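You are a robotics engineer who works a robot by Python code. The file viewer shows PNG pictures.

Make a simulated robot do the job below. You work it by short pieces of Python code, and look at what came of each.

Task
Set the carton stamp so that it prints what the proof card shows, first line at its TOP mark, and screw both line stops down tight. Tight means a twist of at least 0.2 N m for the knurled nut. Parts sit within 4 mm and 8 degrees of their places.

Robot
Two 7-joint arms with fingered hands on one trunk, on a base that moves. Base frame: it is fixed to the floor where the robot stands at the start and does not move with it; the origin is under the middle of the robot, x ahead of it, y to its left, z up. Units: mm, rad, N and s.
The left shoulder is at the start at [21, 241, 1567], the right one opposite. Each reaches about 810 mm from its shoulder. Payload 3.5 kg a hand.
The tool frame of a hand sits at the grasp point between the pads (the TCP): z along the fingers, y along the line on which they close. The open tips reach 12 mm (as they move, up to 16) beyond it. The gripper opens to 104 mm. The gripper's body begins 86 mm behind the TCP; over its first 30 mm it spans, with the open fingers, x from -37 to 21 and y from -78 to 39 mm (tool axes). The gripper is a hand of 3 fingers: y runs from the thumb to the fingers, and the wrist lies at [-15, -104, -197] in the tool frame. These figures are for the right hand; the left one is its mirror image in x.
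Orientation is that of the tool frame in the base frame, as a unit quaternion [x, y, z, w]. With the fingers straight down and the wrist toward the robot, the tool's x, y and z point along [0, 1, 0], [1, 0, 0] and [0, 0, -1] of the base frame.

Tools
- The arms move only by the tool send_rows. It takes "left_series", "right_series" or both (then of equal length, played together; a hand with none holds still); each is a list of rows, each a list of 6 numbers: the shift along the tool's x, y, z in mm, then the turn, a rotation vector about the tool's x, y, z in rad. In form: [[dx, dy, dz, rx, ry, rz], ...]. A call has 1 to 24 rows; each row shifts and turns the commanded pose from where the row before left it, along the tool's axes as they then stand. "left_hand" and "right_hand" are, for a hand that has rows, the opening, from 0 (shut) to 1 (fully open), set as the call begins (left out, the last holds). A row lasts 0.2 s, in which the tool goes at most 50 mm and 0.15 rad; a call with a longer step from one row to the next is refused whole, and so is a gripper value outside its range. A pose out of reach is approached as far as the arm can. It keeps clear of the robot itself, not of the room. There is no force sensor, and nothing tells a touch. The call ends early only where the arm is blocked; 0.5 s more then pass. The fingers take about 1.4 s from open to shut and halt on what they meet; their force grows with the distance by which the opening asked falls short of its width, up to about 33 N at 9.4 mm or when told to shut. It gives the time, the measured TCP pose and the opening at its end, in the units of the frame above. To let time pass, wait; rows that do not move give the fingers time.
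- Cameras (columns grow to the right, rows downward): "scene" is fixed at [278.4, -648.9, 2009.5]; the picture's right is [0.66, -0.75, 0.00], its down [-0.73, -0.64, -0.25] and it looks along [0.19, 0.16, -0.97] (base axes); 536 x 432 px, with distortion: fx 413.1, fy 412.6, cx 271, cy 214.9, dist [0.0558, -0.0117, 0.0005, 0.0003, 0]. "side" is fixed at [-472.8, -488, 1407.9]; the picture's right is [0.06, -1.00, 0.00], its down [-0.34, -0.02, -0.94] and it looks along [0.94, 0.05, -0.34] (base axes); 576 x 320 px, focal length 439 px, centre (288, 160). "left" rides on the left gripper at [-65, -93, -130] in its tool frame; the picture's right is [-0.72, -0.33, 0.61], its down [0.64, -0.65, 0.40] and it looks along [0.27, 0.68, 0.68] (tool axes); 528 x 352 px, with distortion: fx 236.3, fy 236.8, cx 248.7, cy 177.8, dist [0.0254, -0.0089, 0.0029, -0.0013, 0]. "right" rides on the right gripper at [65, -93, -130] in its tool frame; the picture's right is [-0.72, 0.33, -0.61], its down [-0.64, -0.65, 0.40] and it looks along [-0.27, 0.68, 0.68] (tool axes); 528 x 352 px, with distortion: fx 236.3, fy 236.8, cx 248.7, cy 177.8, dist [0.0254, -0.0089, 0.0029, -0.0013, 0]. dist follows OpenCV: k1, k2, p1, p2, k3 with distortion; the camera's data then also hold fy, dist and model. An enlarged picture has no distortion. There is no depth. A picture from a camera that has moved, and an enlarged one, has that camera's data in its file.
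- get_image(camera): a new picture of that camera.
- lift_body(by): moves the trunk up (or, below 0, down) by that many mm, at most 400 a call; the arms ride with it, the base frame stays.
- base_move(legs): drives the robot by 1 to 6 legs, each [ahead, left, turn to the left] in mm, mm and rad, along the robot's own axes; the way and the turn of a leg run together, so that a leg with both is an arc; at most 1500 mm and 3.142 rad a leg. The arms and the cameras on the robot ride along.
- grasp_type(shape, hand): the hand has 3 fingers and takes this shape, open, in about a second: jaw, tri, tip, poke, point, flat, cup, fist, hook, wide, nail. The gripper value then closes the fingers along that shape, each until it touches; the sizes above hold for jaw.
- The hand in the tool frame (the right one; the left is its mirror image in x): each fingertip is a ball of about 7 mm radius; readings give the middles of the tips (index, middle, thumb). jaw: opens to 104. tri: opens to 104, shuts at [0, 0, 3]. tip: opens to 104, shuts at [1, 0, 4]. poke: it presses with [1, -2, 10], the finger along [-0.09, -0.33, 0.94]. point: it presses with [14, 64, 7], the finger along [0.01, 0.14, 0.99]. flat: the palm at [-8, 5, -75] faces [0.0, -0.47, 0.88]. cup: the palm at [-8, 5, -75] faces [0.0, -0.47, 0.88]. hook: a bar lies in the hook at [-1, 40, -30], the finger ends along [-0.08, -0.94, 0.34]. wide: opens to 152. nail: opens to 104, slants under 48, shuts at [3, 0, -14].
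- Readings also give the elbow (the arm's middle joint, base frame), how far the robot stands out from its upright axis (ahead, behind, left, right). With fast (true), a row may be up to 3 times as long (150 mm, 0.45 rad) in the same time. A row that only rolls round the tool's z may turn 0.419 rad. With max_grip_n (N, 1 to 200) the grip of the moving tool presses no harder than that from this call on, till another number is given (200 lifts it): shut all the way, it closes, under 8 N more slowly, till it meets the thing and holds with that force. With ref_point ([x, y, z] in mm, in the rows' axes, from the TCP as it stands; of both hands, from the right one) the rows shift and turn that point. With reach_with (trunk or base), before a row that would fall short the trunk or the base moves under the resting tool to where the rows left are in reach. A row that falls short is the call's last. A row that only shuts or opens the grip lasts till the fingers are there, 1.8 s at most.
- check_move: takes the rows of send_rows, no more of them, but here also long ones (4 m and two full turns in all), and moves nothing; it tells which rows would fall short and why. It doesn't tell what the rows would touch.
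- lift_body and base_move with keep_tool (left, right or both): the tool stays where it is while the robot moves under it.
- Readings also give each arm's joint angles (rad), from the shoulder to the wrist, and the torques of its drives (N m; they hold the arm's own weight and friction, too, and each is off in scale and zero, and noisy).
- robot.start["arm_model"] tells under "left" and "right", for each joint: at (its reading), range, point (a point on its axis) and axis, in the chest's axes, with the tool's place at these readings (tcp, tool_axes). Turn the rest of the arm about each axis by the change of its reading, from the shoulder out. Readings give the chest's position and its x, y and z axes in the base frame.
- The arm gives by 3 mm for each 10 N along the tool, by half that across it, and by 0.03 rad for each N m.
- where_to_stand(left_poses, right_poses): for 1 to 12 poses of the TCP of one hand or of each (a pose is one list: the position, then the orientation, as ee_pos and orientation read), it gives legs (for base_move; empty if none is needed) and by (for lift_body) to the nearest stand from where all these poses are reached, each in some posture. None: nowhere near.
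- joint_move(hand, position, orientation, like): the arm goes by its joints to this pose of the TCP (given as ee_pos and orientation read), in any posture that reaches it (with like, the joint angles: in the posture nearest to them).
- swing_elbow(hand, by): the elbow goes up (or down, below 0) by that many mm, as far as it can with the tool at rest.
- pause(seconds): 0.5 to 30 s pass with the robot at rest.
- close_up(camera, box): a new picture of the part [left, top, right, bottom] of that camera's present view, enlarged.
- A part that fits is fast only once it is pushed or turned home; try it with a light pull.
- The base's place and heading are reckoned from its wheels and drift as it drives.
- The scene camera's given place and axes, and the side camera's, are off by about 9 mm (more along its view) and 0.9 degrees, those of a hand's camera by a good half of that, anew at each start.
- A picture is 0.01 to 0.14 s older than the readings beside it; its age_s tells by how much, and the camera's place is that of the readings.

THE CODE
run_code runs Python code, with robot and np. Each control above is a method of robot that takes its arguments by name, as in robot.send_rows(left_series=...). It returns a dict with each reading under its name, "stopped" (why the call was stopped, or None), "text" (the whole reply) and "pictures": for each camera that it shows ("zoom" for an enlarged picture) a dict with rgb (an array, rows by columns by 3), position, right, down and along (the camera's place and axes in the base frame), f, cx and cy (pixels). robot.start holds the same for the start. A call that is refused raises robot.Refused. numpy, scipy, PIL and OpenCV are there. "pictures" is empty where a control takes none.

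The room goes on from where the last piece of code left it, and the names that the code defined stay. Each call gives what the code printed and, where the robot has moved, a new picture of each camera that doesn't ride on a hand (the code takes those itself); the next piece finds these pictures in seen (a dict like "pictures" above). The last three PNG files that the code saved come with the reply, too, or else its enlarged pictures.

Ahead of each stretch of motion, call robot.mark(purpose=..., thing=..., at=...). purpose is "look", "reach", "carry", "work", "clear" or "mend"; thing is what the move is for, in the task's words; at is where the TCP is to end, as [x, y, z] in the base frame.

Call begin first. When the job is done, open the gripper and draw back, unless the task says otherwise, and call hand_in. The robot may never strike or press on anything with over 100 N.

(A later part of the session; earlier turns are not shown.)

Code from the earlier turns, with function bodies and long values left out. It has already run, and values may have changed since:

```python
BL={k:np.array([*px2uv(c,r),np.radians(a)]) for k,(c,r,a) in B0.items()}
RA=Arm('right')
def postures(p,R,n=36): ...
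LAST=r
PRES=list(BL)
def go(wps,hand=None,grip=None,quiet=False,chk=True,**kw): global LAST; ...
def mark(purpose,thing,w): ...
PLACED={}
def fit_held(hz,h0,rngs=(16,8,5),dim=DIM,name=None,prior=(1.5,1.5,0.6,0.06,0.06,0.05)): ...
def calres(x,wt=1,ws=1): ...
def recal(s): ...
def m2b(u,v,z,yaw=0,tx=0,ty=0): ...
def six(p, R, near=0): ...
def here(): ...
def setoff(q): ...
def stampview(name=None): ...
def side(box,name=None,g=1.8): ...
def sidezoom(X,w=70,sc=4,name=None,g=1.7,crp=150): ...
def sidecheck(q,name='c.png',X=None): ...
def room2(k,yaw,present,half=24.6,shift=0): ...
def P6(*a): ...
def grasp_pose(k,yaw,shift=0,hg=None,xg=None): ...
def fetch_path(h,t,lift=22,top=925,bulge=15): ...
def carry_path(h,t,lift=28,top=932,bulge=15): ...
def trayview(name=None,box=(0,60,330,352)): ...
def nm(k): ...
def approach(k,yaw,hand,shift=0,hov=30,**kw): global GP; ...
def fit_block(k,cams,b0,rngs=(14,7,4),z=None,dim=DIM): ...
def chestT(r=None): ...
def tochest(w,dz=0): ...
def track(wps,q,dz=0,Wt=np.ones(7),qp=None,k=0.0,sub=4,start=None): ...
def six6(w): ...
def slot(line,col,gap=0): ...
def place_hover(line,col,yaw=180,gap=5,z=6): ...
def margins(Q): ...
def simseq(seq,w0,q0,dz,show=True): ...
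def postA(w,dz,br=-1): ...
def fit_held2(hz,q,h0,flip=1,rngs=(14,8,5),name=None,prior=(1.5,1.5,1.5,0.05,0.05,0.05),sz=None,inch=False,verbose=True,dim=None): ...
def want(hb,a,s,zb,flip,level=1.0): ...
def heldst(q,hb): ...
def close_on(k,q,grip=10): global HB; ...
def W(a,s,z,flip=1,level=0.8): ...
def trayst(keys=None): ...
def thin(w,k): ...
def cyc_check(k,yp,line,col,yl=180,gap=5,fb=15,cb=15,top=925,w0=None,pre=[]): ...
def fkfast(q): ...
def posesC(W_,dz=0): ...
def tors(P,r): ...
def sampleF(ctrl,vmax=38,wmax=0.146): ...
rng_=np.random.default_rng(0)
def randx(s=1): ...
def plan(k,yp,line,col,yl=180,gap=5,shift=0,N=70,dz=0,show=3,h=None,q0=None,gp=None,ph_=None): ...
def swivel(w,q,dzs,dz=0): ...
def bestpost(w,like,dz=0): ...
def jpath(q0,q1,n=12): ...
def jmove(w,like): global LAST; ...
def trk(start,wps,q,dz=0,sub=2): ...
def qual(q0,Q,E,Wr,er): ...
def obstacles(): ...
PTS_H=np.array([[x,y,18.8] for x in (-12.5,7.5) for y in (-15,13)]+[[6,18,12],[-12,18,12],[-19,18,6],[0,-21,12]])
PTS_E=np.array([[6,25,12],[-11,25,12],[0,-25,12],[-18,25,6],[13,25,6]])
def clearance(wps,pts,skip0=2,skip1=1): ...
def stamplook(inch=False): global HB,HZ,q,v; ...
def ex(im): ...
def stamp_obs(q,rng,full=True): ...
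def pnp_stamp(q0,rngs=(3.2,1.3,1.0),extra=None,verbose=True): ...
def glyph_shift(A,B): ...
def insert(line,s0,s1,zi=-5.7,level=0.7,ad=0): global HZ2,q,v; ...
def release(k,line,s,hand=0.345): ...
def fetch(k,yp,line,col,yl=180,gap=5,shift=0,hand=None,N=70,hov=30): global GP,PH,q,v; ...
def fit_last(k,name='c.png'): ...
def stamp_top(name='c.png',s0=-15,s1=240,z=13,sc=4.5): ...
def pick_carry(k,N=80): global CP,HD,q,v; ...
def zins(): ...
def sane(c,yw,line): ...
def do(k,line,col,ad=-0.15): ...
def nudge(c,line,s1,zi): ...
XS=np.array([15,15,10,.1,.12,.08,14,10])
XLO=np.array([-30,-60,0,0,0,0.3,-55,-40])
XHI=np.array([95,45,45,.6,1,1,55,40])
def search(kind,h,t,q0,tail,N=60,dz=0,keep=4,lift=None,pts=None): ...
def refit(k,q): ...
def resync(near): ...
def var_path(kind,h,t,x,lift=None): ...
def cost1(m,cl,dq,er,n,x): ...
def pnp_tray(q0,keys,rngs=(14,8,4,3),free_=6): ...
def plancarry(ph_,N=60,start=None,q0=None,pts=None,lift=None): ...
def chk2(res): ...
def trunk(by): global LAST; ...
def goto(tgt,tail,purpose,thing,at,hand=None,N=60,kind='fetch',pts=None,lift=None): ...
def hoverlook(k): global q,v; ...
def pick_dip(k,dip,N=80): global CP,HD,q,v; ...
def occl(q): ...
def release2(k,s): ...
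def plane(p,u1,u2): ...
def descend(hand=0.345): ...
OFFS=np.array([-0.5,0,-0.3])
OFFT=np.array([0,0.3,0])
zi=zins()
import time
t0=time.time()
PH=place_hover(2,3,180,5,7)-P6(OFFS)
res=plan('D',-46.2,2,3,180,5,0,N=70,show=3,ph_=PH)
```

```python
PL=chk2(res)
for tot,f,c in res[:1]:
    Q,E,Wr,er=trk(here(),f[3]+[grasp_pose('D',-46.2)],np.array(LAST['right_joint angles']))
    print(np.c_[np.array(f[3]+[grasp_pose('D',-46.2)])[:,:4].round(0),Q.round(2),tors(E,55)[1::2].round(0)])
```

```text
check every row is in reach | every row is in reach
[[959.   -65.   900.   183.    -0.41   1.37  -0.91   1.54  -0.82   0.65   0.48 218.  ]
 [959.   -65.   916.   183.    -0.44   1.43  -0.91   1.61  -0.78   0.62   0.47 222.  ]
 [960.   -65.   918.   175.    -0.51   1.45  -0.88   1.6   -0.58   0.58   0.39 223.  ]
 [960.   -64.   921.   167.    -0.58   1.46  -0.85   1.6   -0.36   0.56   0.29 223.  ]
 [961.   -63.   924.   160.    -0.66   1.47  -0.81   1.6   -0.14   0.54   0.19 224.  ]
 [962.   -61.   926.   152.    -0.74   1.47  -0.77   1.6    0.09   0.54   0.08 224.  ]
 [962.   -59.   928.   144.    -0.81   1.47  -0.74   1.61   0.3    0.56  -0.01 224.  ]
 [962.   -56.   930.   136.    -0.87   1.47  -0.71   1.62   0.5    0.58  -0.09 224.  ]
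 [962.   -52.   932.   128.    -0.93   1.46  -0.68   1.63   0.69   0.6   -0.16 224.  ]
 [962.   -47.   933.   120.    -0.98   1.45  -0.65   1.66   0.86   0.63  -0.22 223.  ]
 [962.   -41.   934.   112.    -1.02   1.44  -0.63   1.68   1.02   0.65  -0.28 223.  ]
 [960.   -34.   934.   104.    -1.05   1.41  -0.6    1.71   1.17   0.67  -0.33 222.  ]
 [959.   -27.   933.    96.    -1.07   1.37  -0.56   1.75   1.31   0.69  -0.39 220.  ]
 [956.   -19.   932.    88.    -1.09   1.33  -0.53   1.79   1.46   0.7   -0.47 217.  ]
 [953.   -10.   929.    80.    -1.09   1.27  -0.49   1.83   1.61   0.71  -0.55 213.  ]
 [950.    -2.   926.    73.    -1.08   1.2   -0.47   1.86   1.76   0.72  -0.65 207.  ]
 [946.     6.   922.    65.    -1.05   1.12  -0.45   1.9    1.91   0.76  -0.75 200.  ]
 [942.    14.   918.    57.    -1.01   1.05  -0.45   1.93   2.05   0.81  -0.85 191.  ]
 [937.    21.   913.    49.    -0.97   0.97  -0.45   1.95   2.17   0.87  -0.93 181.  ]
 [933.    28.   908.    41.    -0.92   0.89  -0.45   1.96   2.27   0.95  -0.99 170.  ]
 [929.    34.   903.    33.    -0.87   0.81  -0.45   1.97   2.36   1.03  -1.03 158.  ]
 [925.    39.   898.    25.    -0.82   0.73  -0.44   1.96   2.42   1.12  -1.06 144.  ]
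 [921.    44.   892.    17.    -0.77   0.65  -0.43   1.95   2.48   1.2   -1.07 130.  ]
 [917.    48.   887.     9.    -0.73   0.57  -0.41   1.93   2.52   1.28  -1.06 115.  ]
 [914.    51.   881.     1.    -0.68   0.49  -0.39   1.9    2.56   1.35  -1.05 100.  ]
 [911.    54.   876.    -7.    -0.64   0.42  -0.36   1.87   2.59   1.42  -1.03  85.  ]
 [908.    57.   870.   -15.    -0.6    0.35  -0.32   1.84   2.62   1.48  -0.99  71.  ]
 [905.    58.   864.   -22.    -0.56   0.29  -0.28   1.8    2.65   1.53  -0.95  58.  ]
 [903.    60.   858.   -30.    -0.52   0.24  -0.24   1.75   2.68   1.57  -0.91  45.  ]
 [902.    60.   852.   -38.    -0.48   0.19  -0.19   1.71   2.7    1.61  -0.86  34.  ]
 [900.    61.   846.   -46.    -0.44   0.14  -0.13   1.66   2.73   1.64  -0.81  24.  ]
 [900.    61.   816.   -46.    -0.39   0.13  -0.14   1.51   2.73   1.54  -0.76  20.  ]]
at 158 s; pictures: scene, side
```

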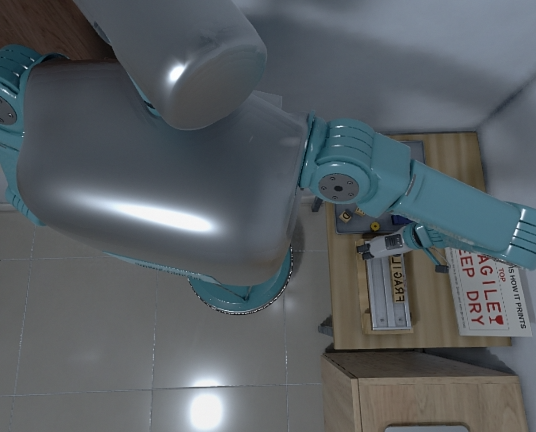

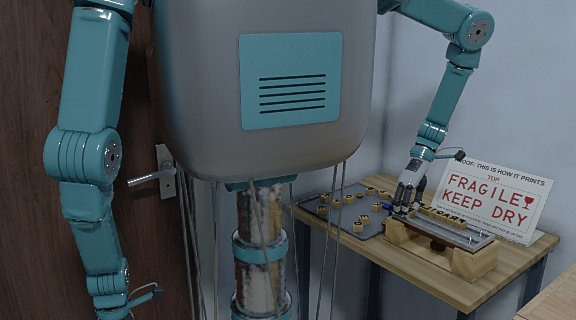

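```python
GP=grasp_pose('D',-46.2)
mark('reach',nm('D'),GP)
r=go(PL[0][3],chk=False)
b=hoverlook('D')
```

```text
t 164.8 at [902.1  58.6 845.9 -46.6] err [ 1.8 -2.  -0.5] [-0.0043  0.0042 -0.0068] w 35.7 [[5.8, 25.9, 4.3], [-11.9, 26.6, 4.2], [-0.4, -27.2, 3.1]] q [-0.44  0.14 -0.12  1.66  2.74  1.64 -0.81] elb [ 781. -126. 1180.]
tray pnp 0.22 88
seen tool [901.04  58.19 845.35 -46.23   0.18  -0.18] off [ 0.79 -2.46 -1.05 -0.03  0.18 -0.18]
grasp at [900.3  61.  816.4 -46.2   0.    0. ]
D [898.4  59.3] 133.6 med 0.02 36
  moved [-0.01  0.04] -0.1
at 165 s; pictures: scene, side, b.png
```

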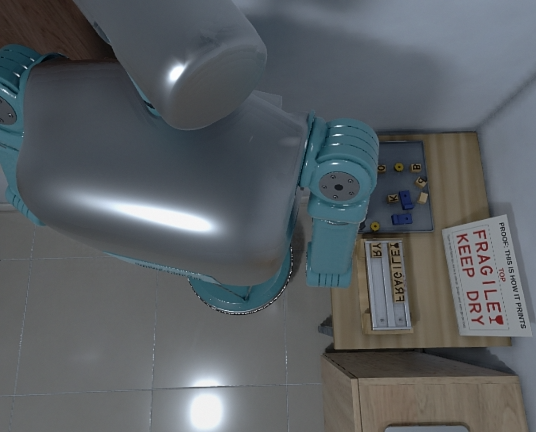

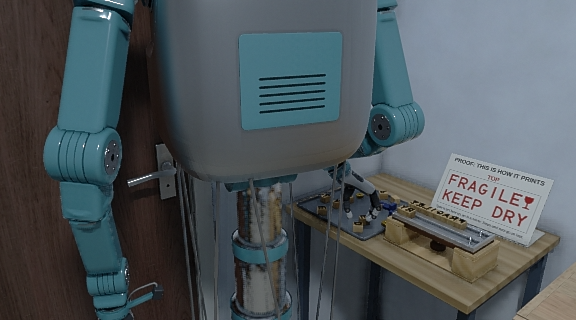

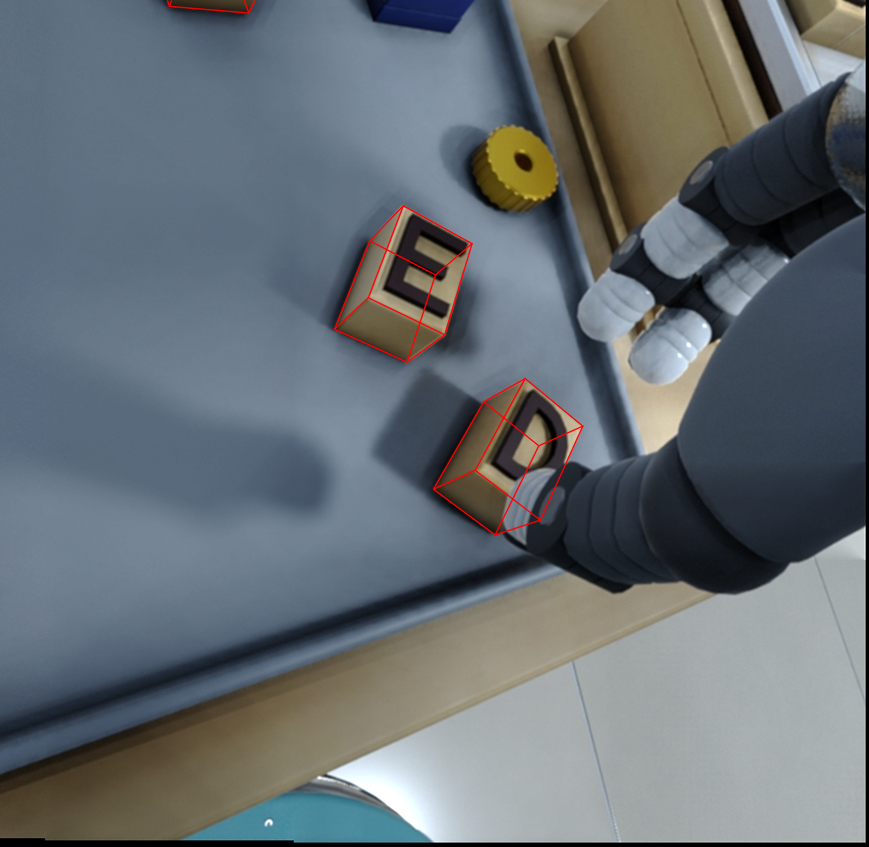

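```python
PH=place_hover(2,3,180,5,7)-P6(1.0,-1.0,-0.5)
c=do('D',2,3,ad=0.0)
```

```text
t 166.1 at [900.1  62.7 816.5 -46.6] err [ 0.6 -0.7 -0.9] [-0.0043  0.0114 -0.0074] w 35.7 [[5.8, 25.9, 4.3], [-11.9, 26.6, 4.2], [-0.4, -27.2, 3.1]] q [-0.38  0.12 -0.13  1.51  2.73  1.55 -0.78] elb [ 782. -115. 1173.]
tray pnp 0.25 80
seen tool [898.66  61.47 817.2  -46.55   0.18  -0.41] off [-0.81 -1.95 -0.25 -0.38  0.36 -0.59]
to go (x,y,up) [ 0.8   1.47 -0.8 ]
t 167.5 at [900.1  62.7 816.6 -46.6] err [ 0.6 -0.7 -0.8] [-0.0043  0.0114 -0.0074] w 23.4 [[5.6, 17.6, 3.9], [-11.3, 18.6, 4.2], [0.0, -19.5, 2.9]] q [-0.38  0.12 -0.13  1.51  2.73  1.55 -0.78] elb [ 782. -115. 1173.]
expected in hand [-1.7 -0.4  0.2  0.   0.   0. ]
C [  0.14  19.18   0.25   0.    13.62 152.08] 30 [19.  -2.9  1.5  0.2  0.3  1.  -8.1 18.5] [-0.6  1.4 -0.8  1.6 -0.6  0.6  0.3] every row is in reach
t 174.6 at [961.5 -92.4 902.3 179.4] err [ 0.7 -0.9  0.9] [-0.0053  0.0085 -0.0032] w 22.5 [[5.8, 17.1, 4.2], [-10.7, 17.4, 2.6], [0.0, -19.5, 2.9]] q [-0.42  1.4  -1.02  1.5  -0.55  0.63  0.25] elb [1051. -112. 1384.]
stamp pnp: n 68 pts 2 med 0.17 pt res [-0.  -0.6  0.  -0.6] vs reading [0.2 0.8 0.3]
seen tool [962.92 -92.22 903.07 179.16  -0.74   0.25] off [ 2.16 -0.71  1.67 -0.38 -0.74  0.25]
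held [-1.58 -0.44  0.06] rot deg [-0.1 -0.8 -1.8] med 0.74 n 29 16
block bottom (a,s,z) [-22.76  56.04   7.5 ] top [-22.47  56.23  27.7 ] yaw 1.4 tips [[-40.1, 63.5, 23.8], [-40.3, 47.0, 25.3], [-3.5, 57.9, 24.6]]
t 176.0 at [959.  -87.4 888.3 178.3] err [-0.2 -1.5  0.8] [-0.0044  0.0115 -0.0053] w 23.0 [[5.8, 17.1, 4.2], [-10.7, 17.4, 2.6], [0.0, -19.5, 2.9]] q [-0.38  1.35 -1.03  1.46 -0.6   0.62  0.3 ] elb [1045. -114. 1369.]
stamp pnp: n 62 pts 2 med 0.19 pt res [-0.1 -0.6  0.1 -0.6] vs reading [0.6 0.8 0.1]
seen tool [961.11 -88.15 888.46 178.24   0.03   0.61] off [ 1.96 -2.27  1.01 -0.33 -0.79  0.33]
in-hand shift mm (array([-0.1,  0.1]), 0.98)
block bottom (a,s,z) [-24.3   52.13  -7.12] top [-24.28  52.19  13.08] yaw 0.5 tips [[-42.0, 59.2, 9.0], [-41.9, 42.7, 10.4], [-5.3, 54.2, 10.3]]
at 176 s; pictures: scene, side, b.png, a.png
```

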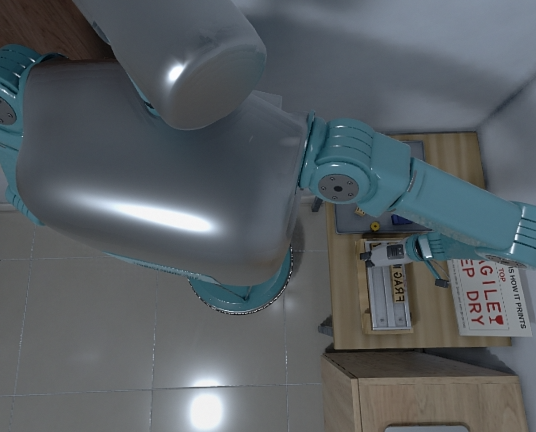

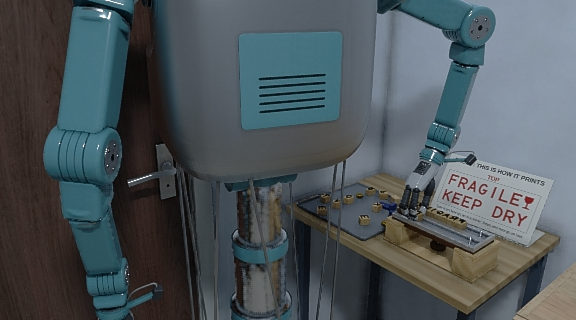

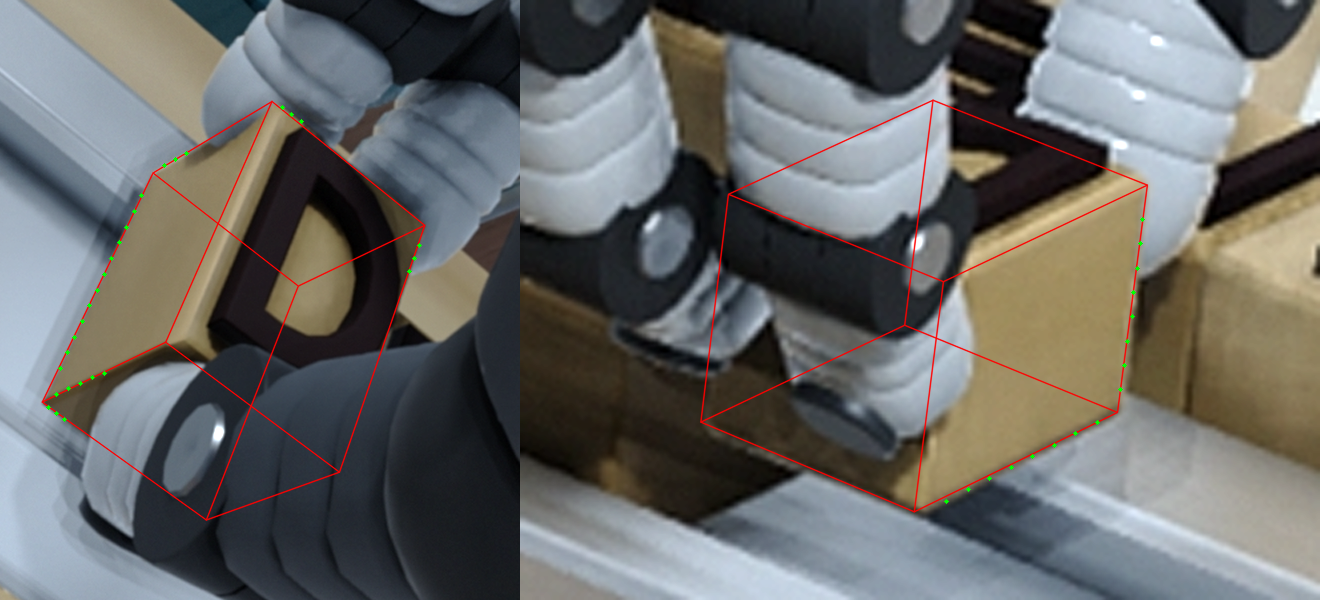

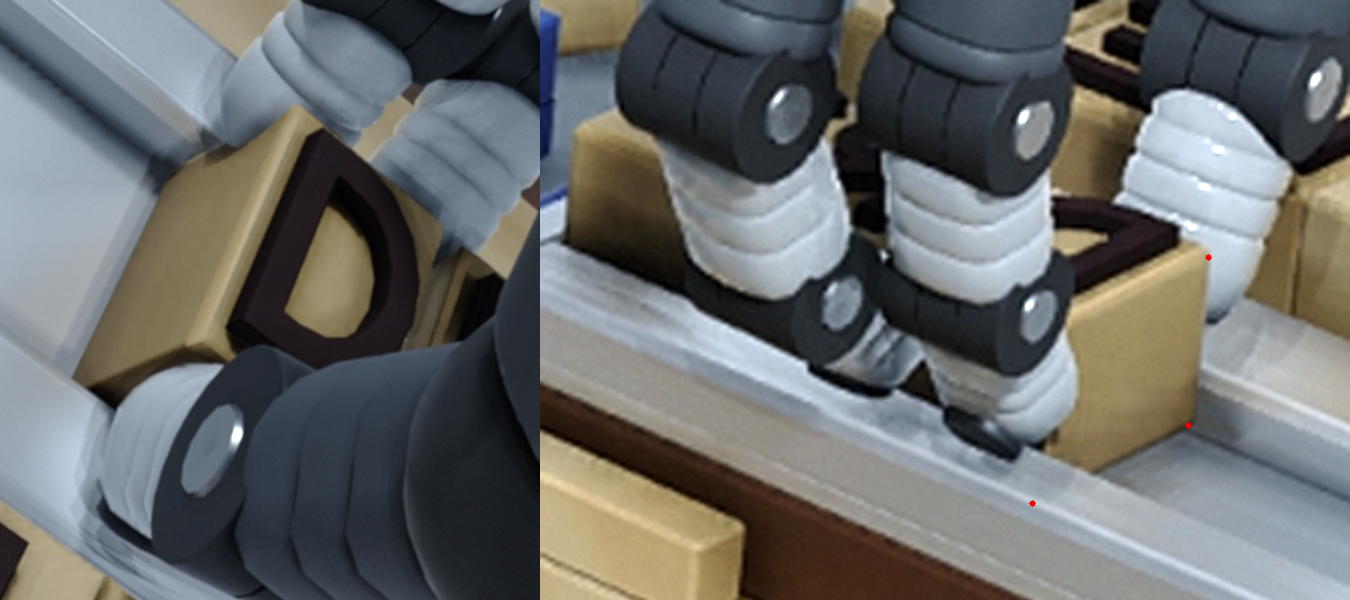

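```python
release2('D',52.1)
for yw in (68.1,248.1):
    for sh in (-2,-1,0,1,2): print(yw,sh,room2('blank',yw,PRES,shift=sh))
for yw in (68.1,248.1):
    for dz in (0,-50,-100):
        p,R=tochest(grasp_pose('blank',yw),dz);Q,E,W_=postures(p,R,180)
        if len(Q):
            m=np.minimum(Q-RA.lim[:,0],RA.lim[:,1]-Q).min(1);i=m.argmax();print(yw,dz,len(Q),m.max().round(2),Q[i].round(2))
        else: print(yw,dz,'none')
print(globals().get('DIP'))
```

```text
t 177.6 at [959.1 -87.4 888.8 178.3] err [-0.  -1.5  1.3] [-0.0051  0.0096 -0.0053] w 32.8 [[6.2, 20.9, 3.5], [-11.7, 22.6, 3.5], [0.0, -26.4, 2.5]] q [-0.38  1.35 -1.03  1.46 -0.6   0.62  0.3 ] elb [1046. -115. 1372.]
68.1 -2 (-3.5, 'P', 'idx')
68.1 -1 (-4.1, 'P', 'idx')
68.1 0 (-4.6, 'P', 'idx')
68.1 1 (-5.2, 'P', 'idx')
68.1 2 (-6.2, 'P', 'idx')
248.1 -2 (3.3, 'upA', 'mid')
248.1 -1 (2.9, 'upA', 'mid')
248.1 0 (2.5, 'upA', 'mid')
248.1 1 (2.2, 'upA', 'mid')
248.1 2 (1.8, 'upA', 'mid')
68.1 0 720 0.82 [-0.26  0.7  -0.05  0.86  2.01 -0.33 -1.35]
68.1 -50 720 1.16 [ 0.11  1.23 -1.33  1.19  1.58  0.32  0.02]
68.1 -100 720 1.04 [-0.07  1.39 -1.11  1.43  1.82  0.28 -0.23]
248.1 0 none
248.1 -50 none
248.1 -100 720 0.67 [ 0.9   0.94 -1.89  0.76 -1.25  1.32 -0.14]
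100
at 178 s; pictures: scene, side
```

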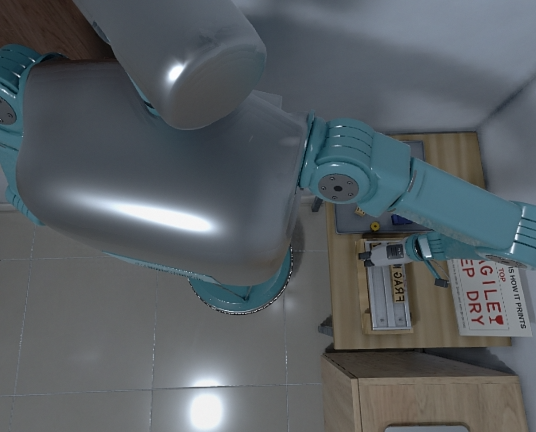

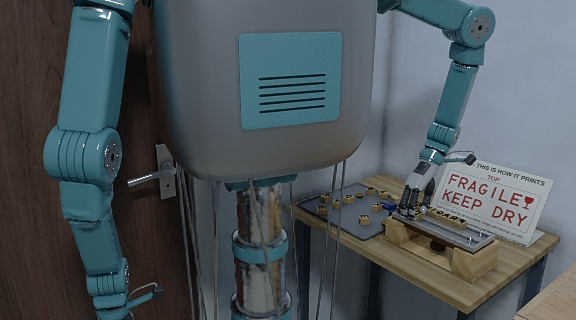

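```python
print([room2('blank',248.1,['P'],shift=s) for s in (-2,-1,0)])
DIP=100
GP=grasp_pose('blank',248.1,-1.0);PH=place_hover(2,4,180,6,7)-P6(1.5,-1.0,0.3)
r=goto(GP+P6(0,0,32+DIP),[],'reach',nm('blank'),GP)
r=trunk(-DIP)
b=hoverlook('blank')
```

```text
[(3.3, 'upA', 'mid'), (2.9, 'upA', 'mid'), (2.5, 'upA', 'mid')]
fetch [  0.36 183.94   0.19   0.01  24.45  94.44] 11 [15.  -0.   0.   0.2  0.5  0.8 -0.  -0. ] [ 0.5  1.  -1.   1.  -1.8  1.6 -0.1] every row is in reach
t 180.5 at [1137.2  106.7  945.5 -112.1] err [ 1.  -3.2 -2.9] [-0.0067  0.0026 -0.0031] w 34.4 [[5.5, 24.6, 4.7], [-11.1, 23.1, 4.4], [0.1, -24.8, 2.6]] q [ 0.5   1.01 -0.97  0.93 -1.82  1.63 -0.06] elb [1036.   14. 1308.]
t 182.3 at [1136.6  109.6  847.9 -112.1] err [ 0.5 -0.6 -0.5] chest [388.5, -373.5, 1360.4] q [ 0.55  1.07 -1.07  0.99 -1.74  1.59 -0.03]
tray pnp 0.21 64
seen tool [1138.21  110.43  848.66  247.77   -0.23   -0.21] off [ 2.12  0.26  0.26 -0.33 -0.23 -0.21]
grasp at [1136.2  109.9  816.4  248.1    0.     0. ]
blank [1133.7  109.9] 67.7 med 0.25 36
  moved [ 0.15 -0.01] -0.4
at 182 s; pictures: scene, side, b.png
```

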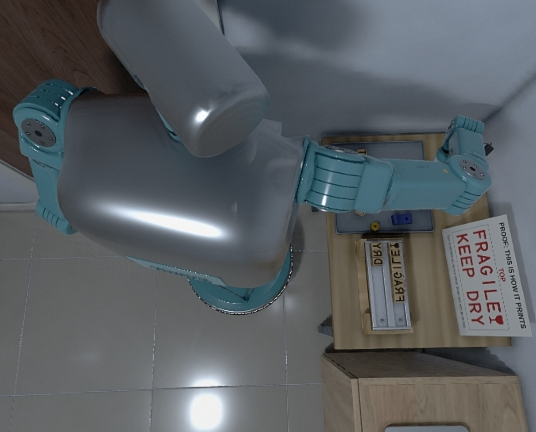

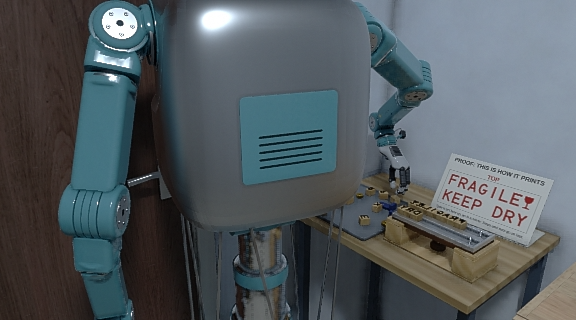

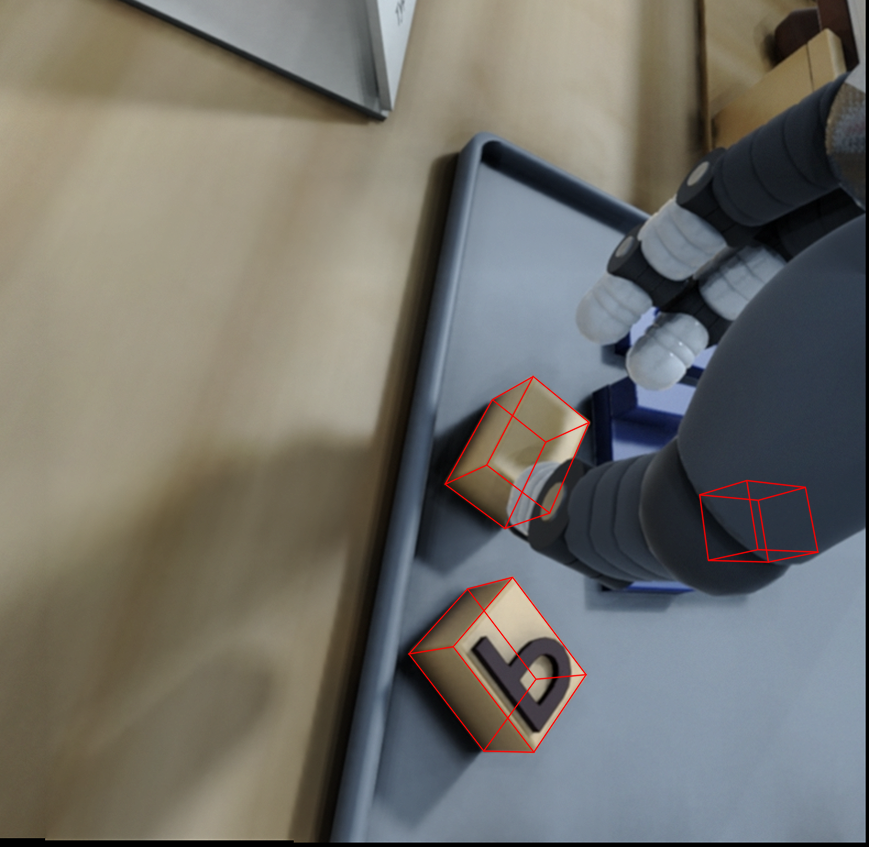

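```python
c,t,yw=pick_dip('blank',DIP);print(sane(c,yw,2),zins())
```

```text
t 183.4 at [1135.5  108.4  814.1 -111.7] err [ 1.4 -1.2 -2.1] [ 0.0007  0.0097 -0.0017] w 34.4 [[5.5, 24.6, 4.7], [-11.1, 23.1, 4.4], [0.1, -24.8, 2.6]] q [ 0.55  0.97 -1.09  0.83 -1.76  1.52 -0.1 ] elb [1028.   30. 1199.]
tray pnp 0.26 60
seen tool [1135.75  109.37  814.88  248.36    0.13   -0.43] off [ 1.65 -0.26 -1.26 -0.08 -0.1  -0.64]
to go (x,y,up) [ 0.24 -0.66  1.52]
t 183.9 at [1134.8  108.5  815.5 -112.1] err [ 0.2 -1.7 -2.2] [-0.0043  0.0053 -0.0045] w 34.4 [[5.5, 24.6, 4.7], [-11.1, 23.1, 4.4], [0.1, -24.8, 2.6]] q [ 0.55  0.97 -1.09  0.84 -1.77  1.53 -0.09] elb [1028.   32. 1200.]
tray pnp 0.25 59
seen tool [1136.    109.47  816.07  247.87   -0.12    0.27] off [ 1.43 -0.68 -1.59 -0.31 -0.22 -0.37]
t 185.1 at [1134.8  108.4  815.4 -112.1] err [ 0.2 -1.8 -2.3] [-0.0043  0.0053 -0.0045] w 22.0 [[5.9, 17.8, 3.7], [-11.4, 18.6, 4.6], [0.5, -20.0, 3.4]] q [ 0.55  0.97 -1.09  0.84 -1.77  1.53 -0.09] elb [1028.   32. 1200.]
expected in hand [-2.4 -0.6 -0.9  0.   0.   0. ]
t 187.0 at [1136.1  107.9  914.9 -112.2] err [ 1.4 -2.  -2.8] chest [381.8, -376.4, 1460.7] q [ 0.61  0.94 -1.2   0.77 -1.71  1.52 -0.11]
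[  0.53 182.12   0.21   0.01  15.67 107.98]
t 189.6 at [ 961.  -113.2  900.2  179.5] err [ 0.9 -0.5 -0.4] [-0.0011  0.0026 -0.0006] w 21.6 [[5.2, 16.8, 4.5], [-11.4, 18.6, 4.6], [0.5, -20.0, 3.4]] q [-0.25  1.41 -1.29  1.48 -0.36  0.59  0.07] elb [1053. -111. 1386.]
stamp pnp: n 67 pts 2 med 0.19 pt res [-0.1 -0.7 -0.  -0.6] vs reading [ 1.6 -1.2  0.1]
seen tool [ 962.38 -114.57  900.78  179.23   -0.33    0.07] off [ 2.29 -1.86  0.18 -0.31 -0.33  0.07]
held [-2.12 -0.55 -0.87] rot deg [ 0.8 -2.2 -0.1] med 0.7 n 31 16
block bottom (a,s,z) [-22.53  77.3    6.16] top [-22.71  78.04  26.34] yaw -0.2 tips [[-40.1, 85.3, 21.1], [-41.8, 68.7, 21.0], [-3.3, 80.8, 22.0]]
True -5.127933912278593
at 190 s; pictures: scene, side, c.png, a.png
```

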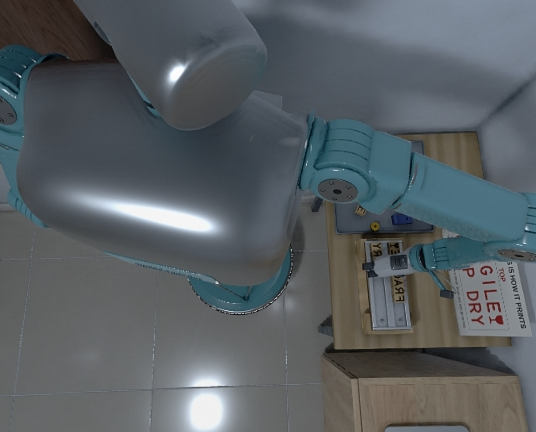

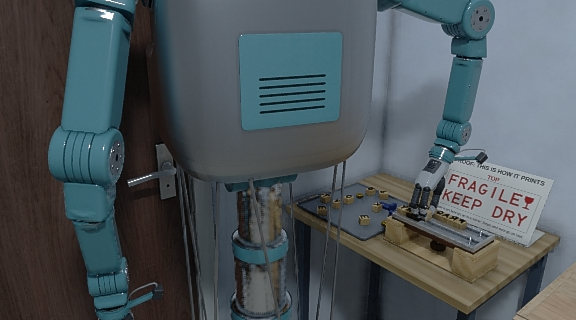

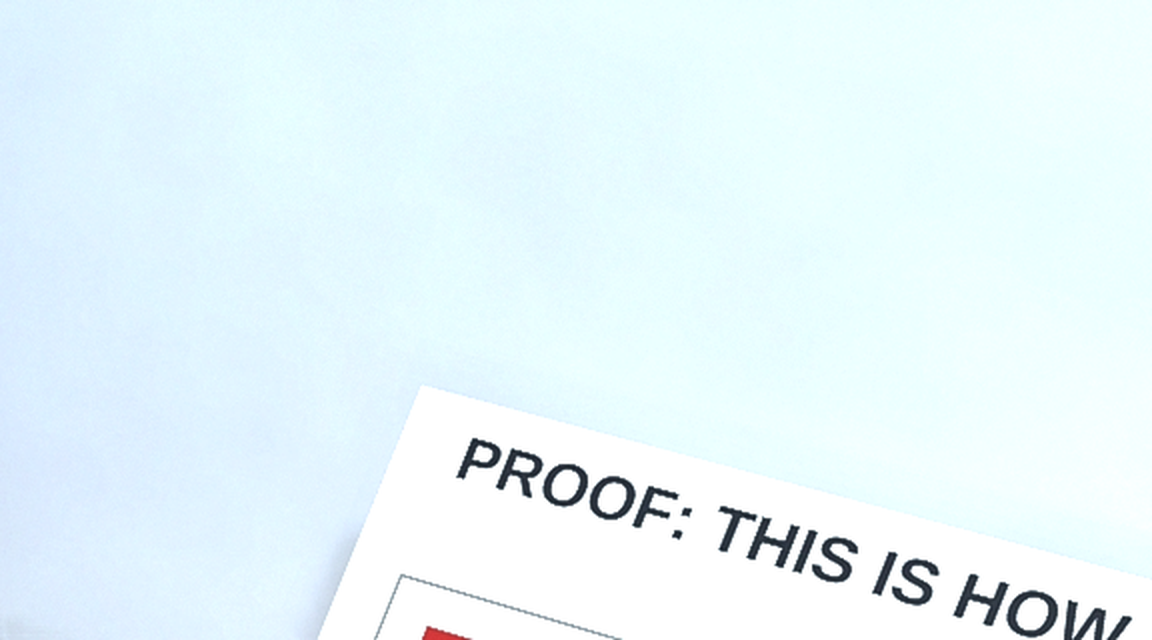

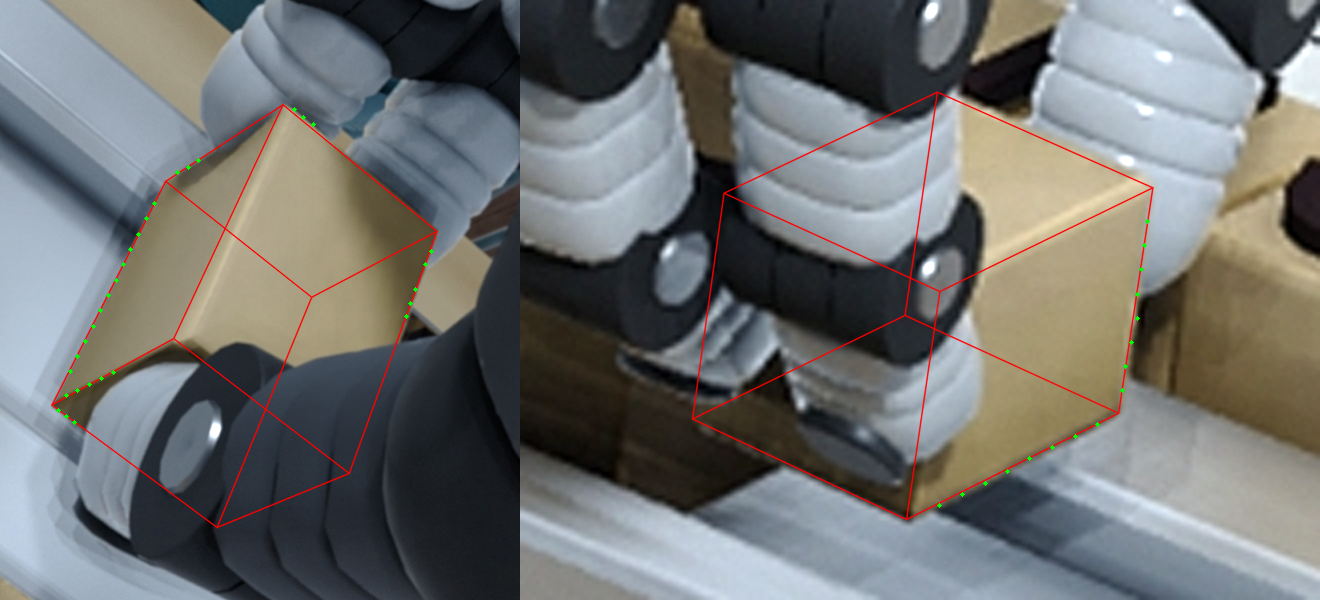

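```python
zi=zins();c=insert(2,77.0,70.3,zi,ad=0.0)
```

```text
t 191.2 at [ 958.9 -106.1  887.8  179.5] err [ 0.2 -0.9 -1.6] [-0.0045  0.007  -0.0046] w 21.0 [[5.6, 17.8, 4.6], [-12.4, 18.4, 3.1], [0.5, -20.0, 3.4]] q [-0.19  1.37 -1.31  1.44 -0.46  0.62  0.18] elb [1052. -103. 1368.]
stamp pnp: n 67 pts 2 med 0.16 pt res [-0.1 -0.6  0.1 -0.6] vs reading [0.9 0.2 0.2]
seen tool [ 960.35 -106.52  889.06  179.43   -0.94    1.64] off [ 1.68 -1.32 -0.33 -0.33 -0.68  0.18]
in-hand shift mm (array([0.1, 0.3]), 0.99)
block bottom (a,s,z) [-24.83  69.8   -5.64] top [-24.8   69.99  14.56] yaw -0.0 tips [[-43.3, 77.8, 9.6], [-43.8, 59.8, 10.6], [-5.4, 72.8, 10.0]]
at 191 s; pictures: scene, side, a.png
```

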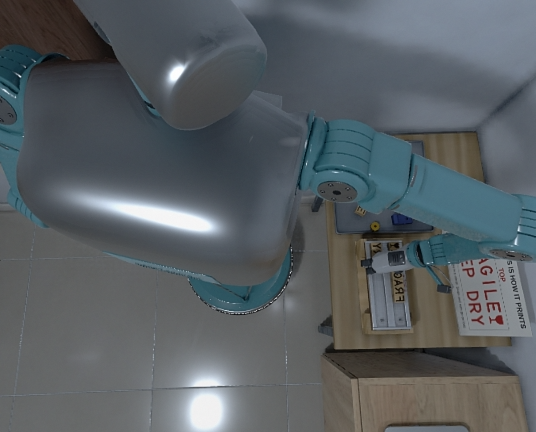

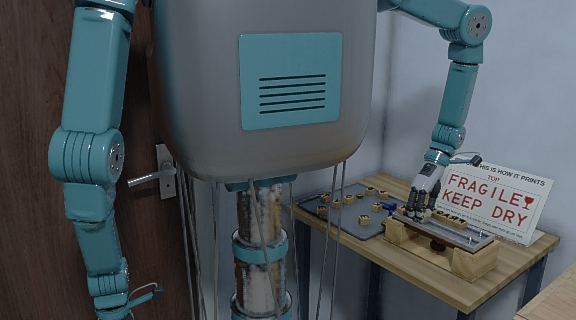

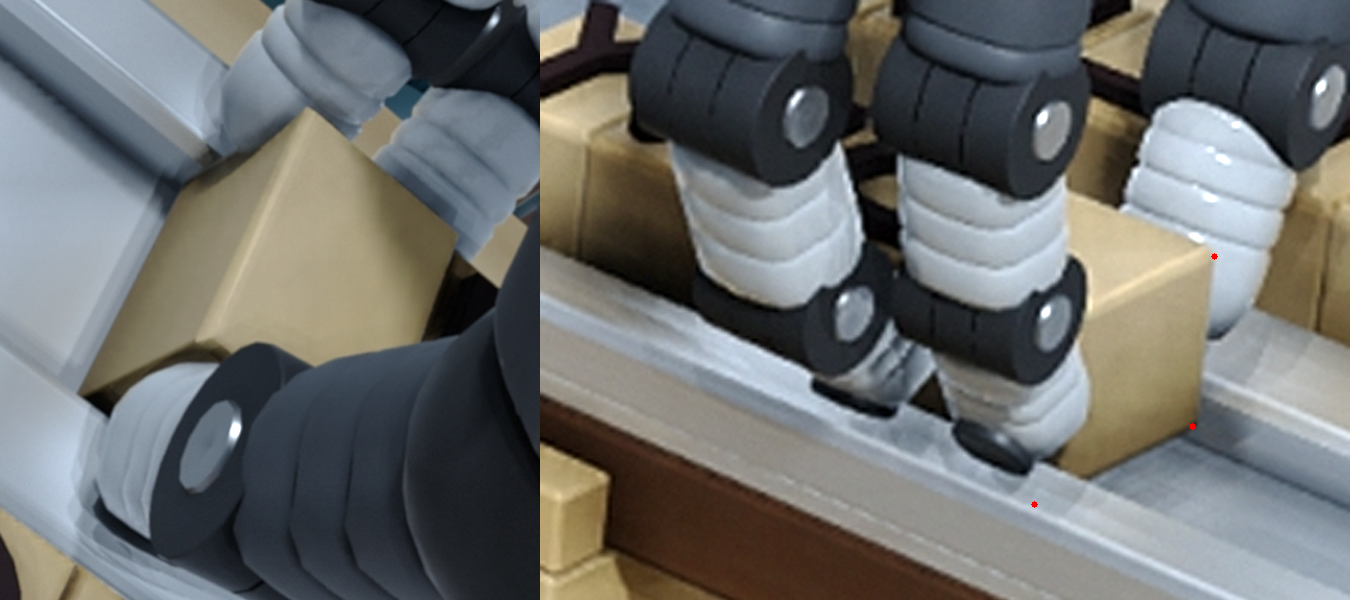

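```python
release2('blank',70.4);PLACED['D'][1]=50.4
for yw in (-39.2,):
    for sh in (-1,0,1): print(yw,sh,room2('P',yw,PRES,shift=sh))
PH=place_hover(2,5,180,5,7)-P6(1.8,-1.0,0.3)
res=plan('P',-39.2,2,5,180,5,0,N=70,show=3,ph_=PH);PL=chk2(res)
```

```text
t 192.3 at [ 958.8 -105.9  887.9  179.5] err [ 0.1 -0.7 -1.5] [-0.0045  0.007  -0.0046] w 32.2 [[6.3, 23.2, 4.8], [-11.0, 25.0, 4.2], [-0.4, -25.4, 3.2]] q [-0.19  1.37 -1.31  1.44 -0.46  0.62  0.18] elb [1052. -103. 1368.]
-39.2 -1 (9.2, 'B', 'th')
-39.2 0 (9.9, 'B', 'th')
-39.2 1 (10.5, 'B', 'th')
2.0 F [ 0.63 81.75  0.25  0.01 21.44 58.71] 29 [-14.2  23.   15.4   0.1   0.2   0.5  22.4   8.7] [ 0.2  0.4  0.   0.7 -0.3 -1.2  2. ] 
     C [ 0.29 82.18  0.23  0.01 11.01 58.74] 29 [ 10.8  18.3   1.3   0.1   0.7   0.9 -26.5  11.8] [-1.   0.8  0.2  1.4 -1.5  1.1  0.5]
2.09 F [ 0.63 81.75  0.25  0.01 21.44 58.71] 29 [-14.2  23.   15.4   0.1   0.2   0.5  22.4   8.7] [ 0.2  0.4  0.   0.7 -0.3 -1.2  2. ] 
     C [ 0.26 82.18  0.21  0.01 18.05 61.61] 30 [15.8 25.2  9.6  0.1  0.7  1.   0.4 19.4] [-1.   0.8  0.2  1.4 -1.4  1.1  0.5]
2.09 F [  0.63 106.92   0.25   0.    24.32  61.54] 30 [ 36.8 -21.9   0.    0.    0.1   0.8  32.7   4.8] [ 0.3  0.5 -0.4  0.7  0.1 -1.2  2.2] 
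     C [  0.26 108.93   0.18   0.    13.3   58.2 ] 29 [32.5 -3.8  0.   0.3  0.9  0.9  7.6 -1.4] [-1.   0.8  0.2  1.4 -1.5  1.1  0.5]
  check every row is in reach | every row is in reach
at 192 s; pictures: scene, side
```

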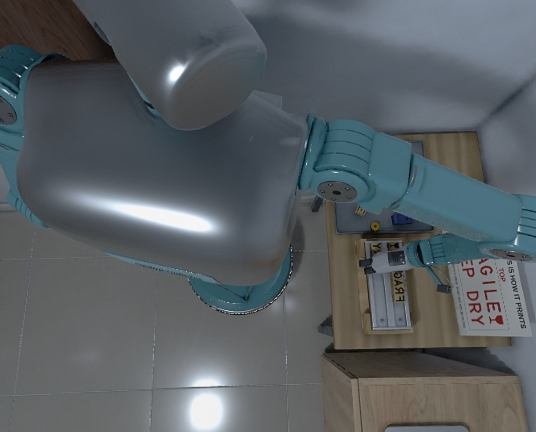

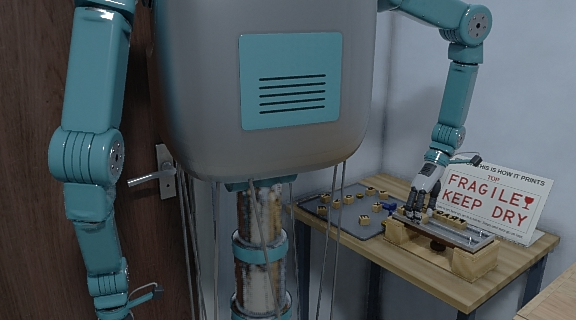

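```python
qe=PL[1][4][-1];print(qe.round(2))
for k,yp in (('E2',-32.4),('E3',np.degrees(BL['E3'][2])-180)):
    print(k,yp,room2(k,yp,PRES))
    r2=plan(k,yp,2,6,180,5,0,N=50,show=2,h=PH-P6(0,-5,13),q0=qe,ph_=place_hover(2,6,180,5,7))
```

```text
[-0.99  0.81  0.17  1.41 -1.46  1.13  0.53]
E2 -32.4 (15.9, 'V', 'idx')
7.63 F [ 0.28 -1.44  0.31  0.01 20.75 36.44] 29 [88.7  5.8 11.   0.1  0.5  1.  -5.6 40. ] [-0.   0.1 -0.3  1.2 -0.5 -1.5  2.2] 
     C [ 0.26 -0.98  0.45  0.01 14.48 39.89] 30 [60.5 27.5  0.   0.   0.   0.8 36.5 13.1] [-1.   0.6  0.4  1.4  1.5 -1.3 -2.7]
10.04 F [  0.3  -31.22   0.33   0.02  26.48  23.28] 29 [ 87.   17.2  14.8   0.    0.3   0.9 -23.    0.5] [-0.1 -0.1 -0.   1.2 -0.7 -1.4  2.1] 
     C [  0.26 -31.01   0.39   0.01  14.97  34.11] 30 [15.  36.4  8.3  0.   0.3  0.7 51.6  2.5] [-1.   0.6  0.4  1.4  1.5 -1.3 -2.7]
E3 -30.86535928737203 (13.6, 'n2', 'mid')
4.15 F [  0.26  35.31   0.28   0.01  22.59 150.42] 28 [ 58.8 -27.1  16.3   0.1   0.3   0.7  -5.7  30.6] [-0.4  0.2 -0.1  1.5 -0.5 -1.4  2.1] 
     C [  0.26  35.88   0.41   0.01  18.78 157.13] 29 [31.1  8.2 19.8  0.   0.1  0.9 26.9  3.7] [-1.   0.6  0.4  1.4  1.5 -1.3 -2.7]
4.17 F [  0.27  41.26   0.29   0.01  20.23 150.7 ] 28 [61.8  8.   3.4  0.1  0.2  0.9 -4.8 16.8] [-0.4  0.2 -0.1  1.5 -0.4 -1.4  2.2] 
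     C [  0.26  41.92   0.47   0.01  14.6  148.78] 29 [ 79.5 -21.1   0.    0.2   0.3   0.8  42.1 -14.7] [-1.   0.6  0.4  1.4  1.5 -1.3 -2.7]
at 192 s; pictures: none, as the robot has not moved
```

```python
qg=np.array([-0.4,1.37,-1.0,1.45,-0.6,0.62,0.3])
_cost1=cost1
def search2(kind,h,t,q0,tail,N=60,keep=4,qt=None,wq=0.6,lift=None,pts=None,dz=0):
    def ev(x):
        p=var_path(kind,h,t,x,lift)
        cl,wall=clearance(p,(PTS_E if kind=='fetch' else PTS_H) if pts is None else pts)
        Q,E,Wr,er=trk(h,p+tail,q0,dz);ql=qual(q0,Q,E,Wr,er)
        ex=0 if qt is None else wq*np.linalg.norm(Q[-1]-qt)
        return (cost1(*ql,len(p),x)+0.4*max(0,11-cl)+0.2*max(0,20-wall)+ex,ql+(cl,wall),x,p,Q)
    out=[ev(randx(0))]+[ev(randx(0.5 if i<N/3 else 1)) for i in range(N)];out.sort(key=lambda o:o[0]);out=out[:max(keep,3)]
    for j in range(3):
        for i in range(N//2):
            x=np.clip(out[j][2]+XS*rng_.normal(size=8)*(rng_.random(8)<0.5),XLO,XHI);x[3:6]=np.sort(x[3:6]);o=ev(x)
            if o[0]<out[j][0]: out[j]=o
    out.sort(key=lambda o:o[0]);return out[:keep]
def showr(r,tag=''):
    print(tag,round(r[0],2),np.round(r[1],2),len(r[3]),r[2].round(1),r[4][-1].round(2))
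GP=grasp_pose('P',-39.2);q0=np.array(LAST['right_joint angles'])
FF=[]
for qt in (np.array([0.2,0.6,0.3,0.7,2.4,1.2,-1.3]),np.array([0.6,0.9,-1.3,0.7,0.9,-1.2,2.3])):
    F=search2('fetch',here(),GP+P6(0,0,30),q0,[GP],90,2,qt,0.5)
    for f in F:
        showr(f,'F')
        Cc=search2('carry',GP,PH,f[4][-1],[PH-P6(0,0,12)],60,1,qg,0.5)
        showr(Cc[0],'   C');FF.append((f,Cc[0]))
for k,yp in (('E2',-32.4),('E3',-30.9)):
    r2=plan(k,yp,2,6,180,5,0,N=50,show=2,h=PH-P6(0,-5,13),q0=qg,ph_=place_hover(2,6,180,5,7))
```

```text
F 3.29 [ 0.63 83.91  0.25  0.01 21.61 59.15] 30 [ 15.9 -40.5   0.    0.    0.2   0.6  22.4  22. ] [ 0.22  0.39 -0.01  0.73 -0.25 -1.17  2.  ]
   C 2.02 [ 0.28 84.49  0.22  0.01 15.98 60.91] 30 [ 20.    5.3   0.    0.    0.9   0.9 -24.2  12.5] [-0.99  0.82  0.16  1.41 -1.44  1.12  0.53]
F 3.36 [ 0.63 96.24  0.25  0.   22.6  59.66] 30 [-30.  -60.    6.7   0.    0.2   0.7  37.1   2.9] [ 0.23  0.47 -0.24  0.73 -0.07 -1.18  2.09]
   C 0.97 [ 0.68 97.61  0.16  0.   14.62 59.15] 30 [-18.7 -10.7   6.3   0.4   1.    1.   24.3  12. ] [-0.6   1.33 -0.89  1.41 -0.5   0.63  0.11]
F 1.22 [  0.48 133.67   0.25   0.    21.72  59.11] 30 [77.1 19.4 26.5  0.   0.3  0.5 32.3 24.9] [ 0.51  0.7  -1.34  0.73  0.71 -1.06  2.46]
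   C 1.57 [  0.48 136.68   0.32   0.01  16.81  65.79] 30 [79.9 16.5 42.2  0.1  0.4  1.  55.   6.9] [-0.25  1.36 -1.33  1.41 -0.28  0.6  -0.04]
F 1.29 [  0.36 135.64   0.25   0.    25.21  70.48] 31 [  7.5 -53.4  12.1   0.    0.3   0.9  55.   40. ] [ 0.56  0.71 -1.49  0.73  0.8  -1.03  2.5 ]
   C 1.32 [  0.43 138.66   0.22   0.    13.75  59.28] 30 [ 77.2 -13.4  30.8   0.5   0.6   0.9  38.8  19.4] [-0.16  1.37 -1.45  1.41 -0.23  0.59 -0.07]
6.46 F [ 0.2   1.69  0.22  0.01 17.16 22.74] 28 [ 13.4 -23.2   2.2   0.4   0.4   0.7  -7.2  -1.3] [-0.   0.1 -0.3  1.2  2.7  1.5 -0.9] 
     C [ 0.2   2.22  0.22  0.   16.02 25.38] 28 [  5.1 -18.4   0.    0.1   0.7   0.7  -4.9   2.4] [-0.6  1.3 -0.9  1.4 -0.4  0.6  0. ]
6.47 F [ 0.25 -5.75  0.21  0.01 17.56 22.49] 28 [ 11.6  12.7   0.    0.3   0.4   0.8 -14.9  -3.2] [-0.   0.  -0.2  1.2  2.6  1.5 -0.9] 
     C [ 0.25 -5.39  0.22  0.   15.82 24.16] 28 [ 27.4  -0.8  19.8   0.2   0.4   0.7 -13.5  -2. ] [-0.6  1.3 -1.   1.4 -0.4  0.6 -0. ]
4.27 F [  0.12  41.98   0.22   0.01  18.28 145.27] 28 [-18.8  -7.    4.1   0.3   0.6   0.7 -20.7 -17.2] [-0.4  0.2 -0.1  1.5  2.7  1.4 -1. ] 
     C [  0.12  43.63   0.23   0.01  17.17 148.47] 28 [11.9  1.9  0.   0.2  0.5  0.8  0.   0. ] [-0.6  1.3 -0.9  1.4 -0.4  0.6 -0. ]
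4.29 F [  0.13  42.19   0.22   0.01  18.6  145.42] 29 [ 35.9 -19.2  17.8   0.3   0.4   0.8 -42.2  -3.8] [-0.4  0.2 -0.1  1.5  2.7  1.4 -1. ] 
     C [  0.13  42.87   0.24   0.01  17.84 148.49] 28 [15.  -0.   0.   0.2  0.5  0.8  0.   0. ] [-0.6  1.3 -0.9  1.4 -0.4  0.6 -0. ]
at 192 s; pictures: none, as the robot has not moved
```

```python
f,cc=FF[1]
PL=chk2([(0,f,cc)])
assert PL
mark('reach',nm('P'),GP)
r=go(f[3],chk=False)
b=hoverlook('P')
```

```text
check every row is in reach | every row is in reach
t 199.2 at [1136.8  160.2  845.   -39.4] err [ 1.6 -1.  -1.4] [-0.0019  0.0069 -0.003 ] w 32.1 [[6.3, 23.2, 4.8], [-11.6, 23.9, 4.3], [0.4, -24.7, 3.5]] q [ 0.2   0.65 -0.51  0.96  0.21 -1.31  2.21] elb [ 956.    6. 1219.]
tray pnp 0.2 79
seen tool [1137.07  161.12  844.79  -39.23    0.31    0.12] off [ 1.84 -0.07 -1.61 -0.03  0.31  0.12]
grasp at [1135.2  161.2  816.4  -39.2    0.     0. ]
P [1133.6  159.3] 140.4 med 0.23 30
  moved [-0.02  0.02] -0.4
at 199 s; pictures: scene, side, b.png
```

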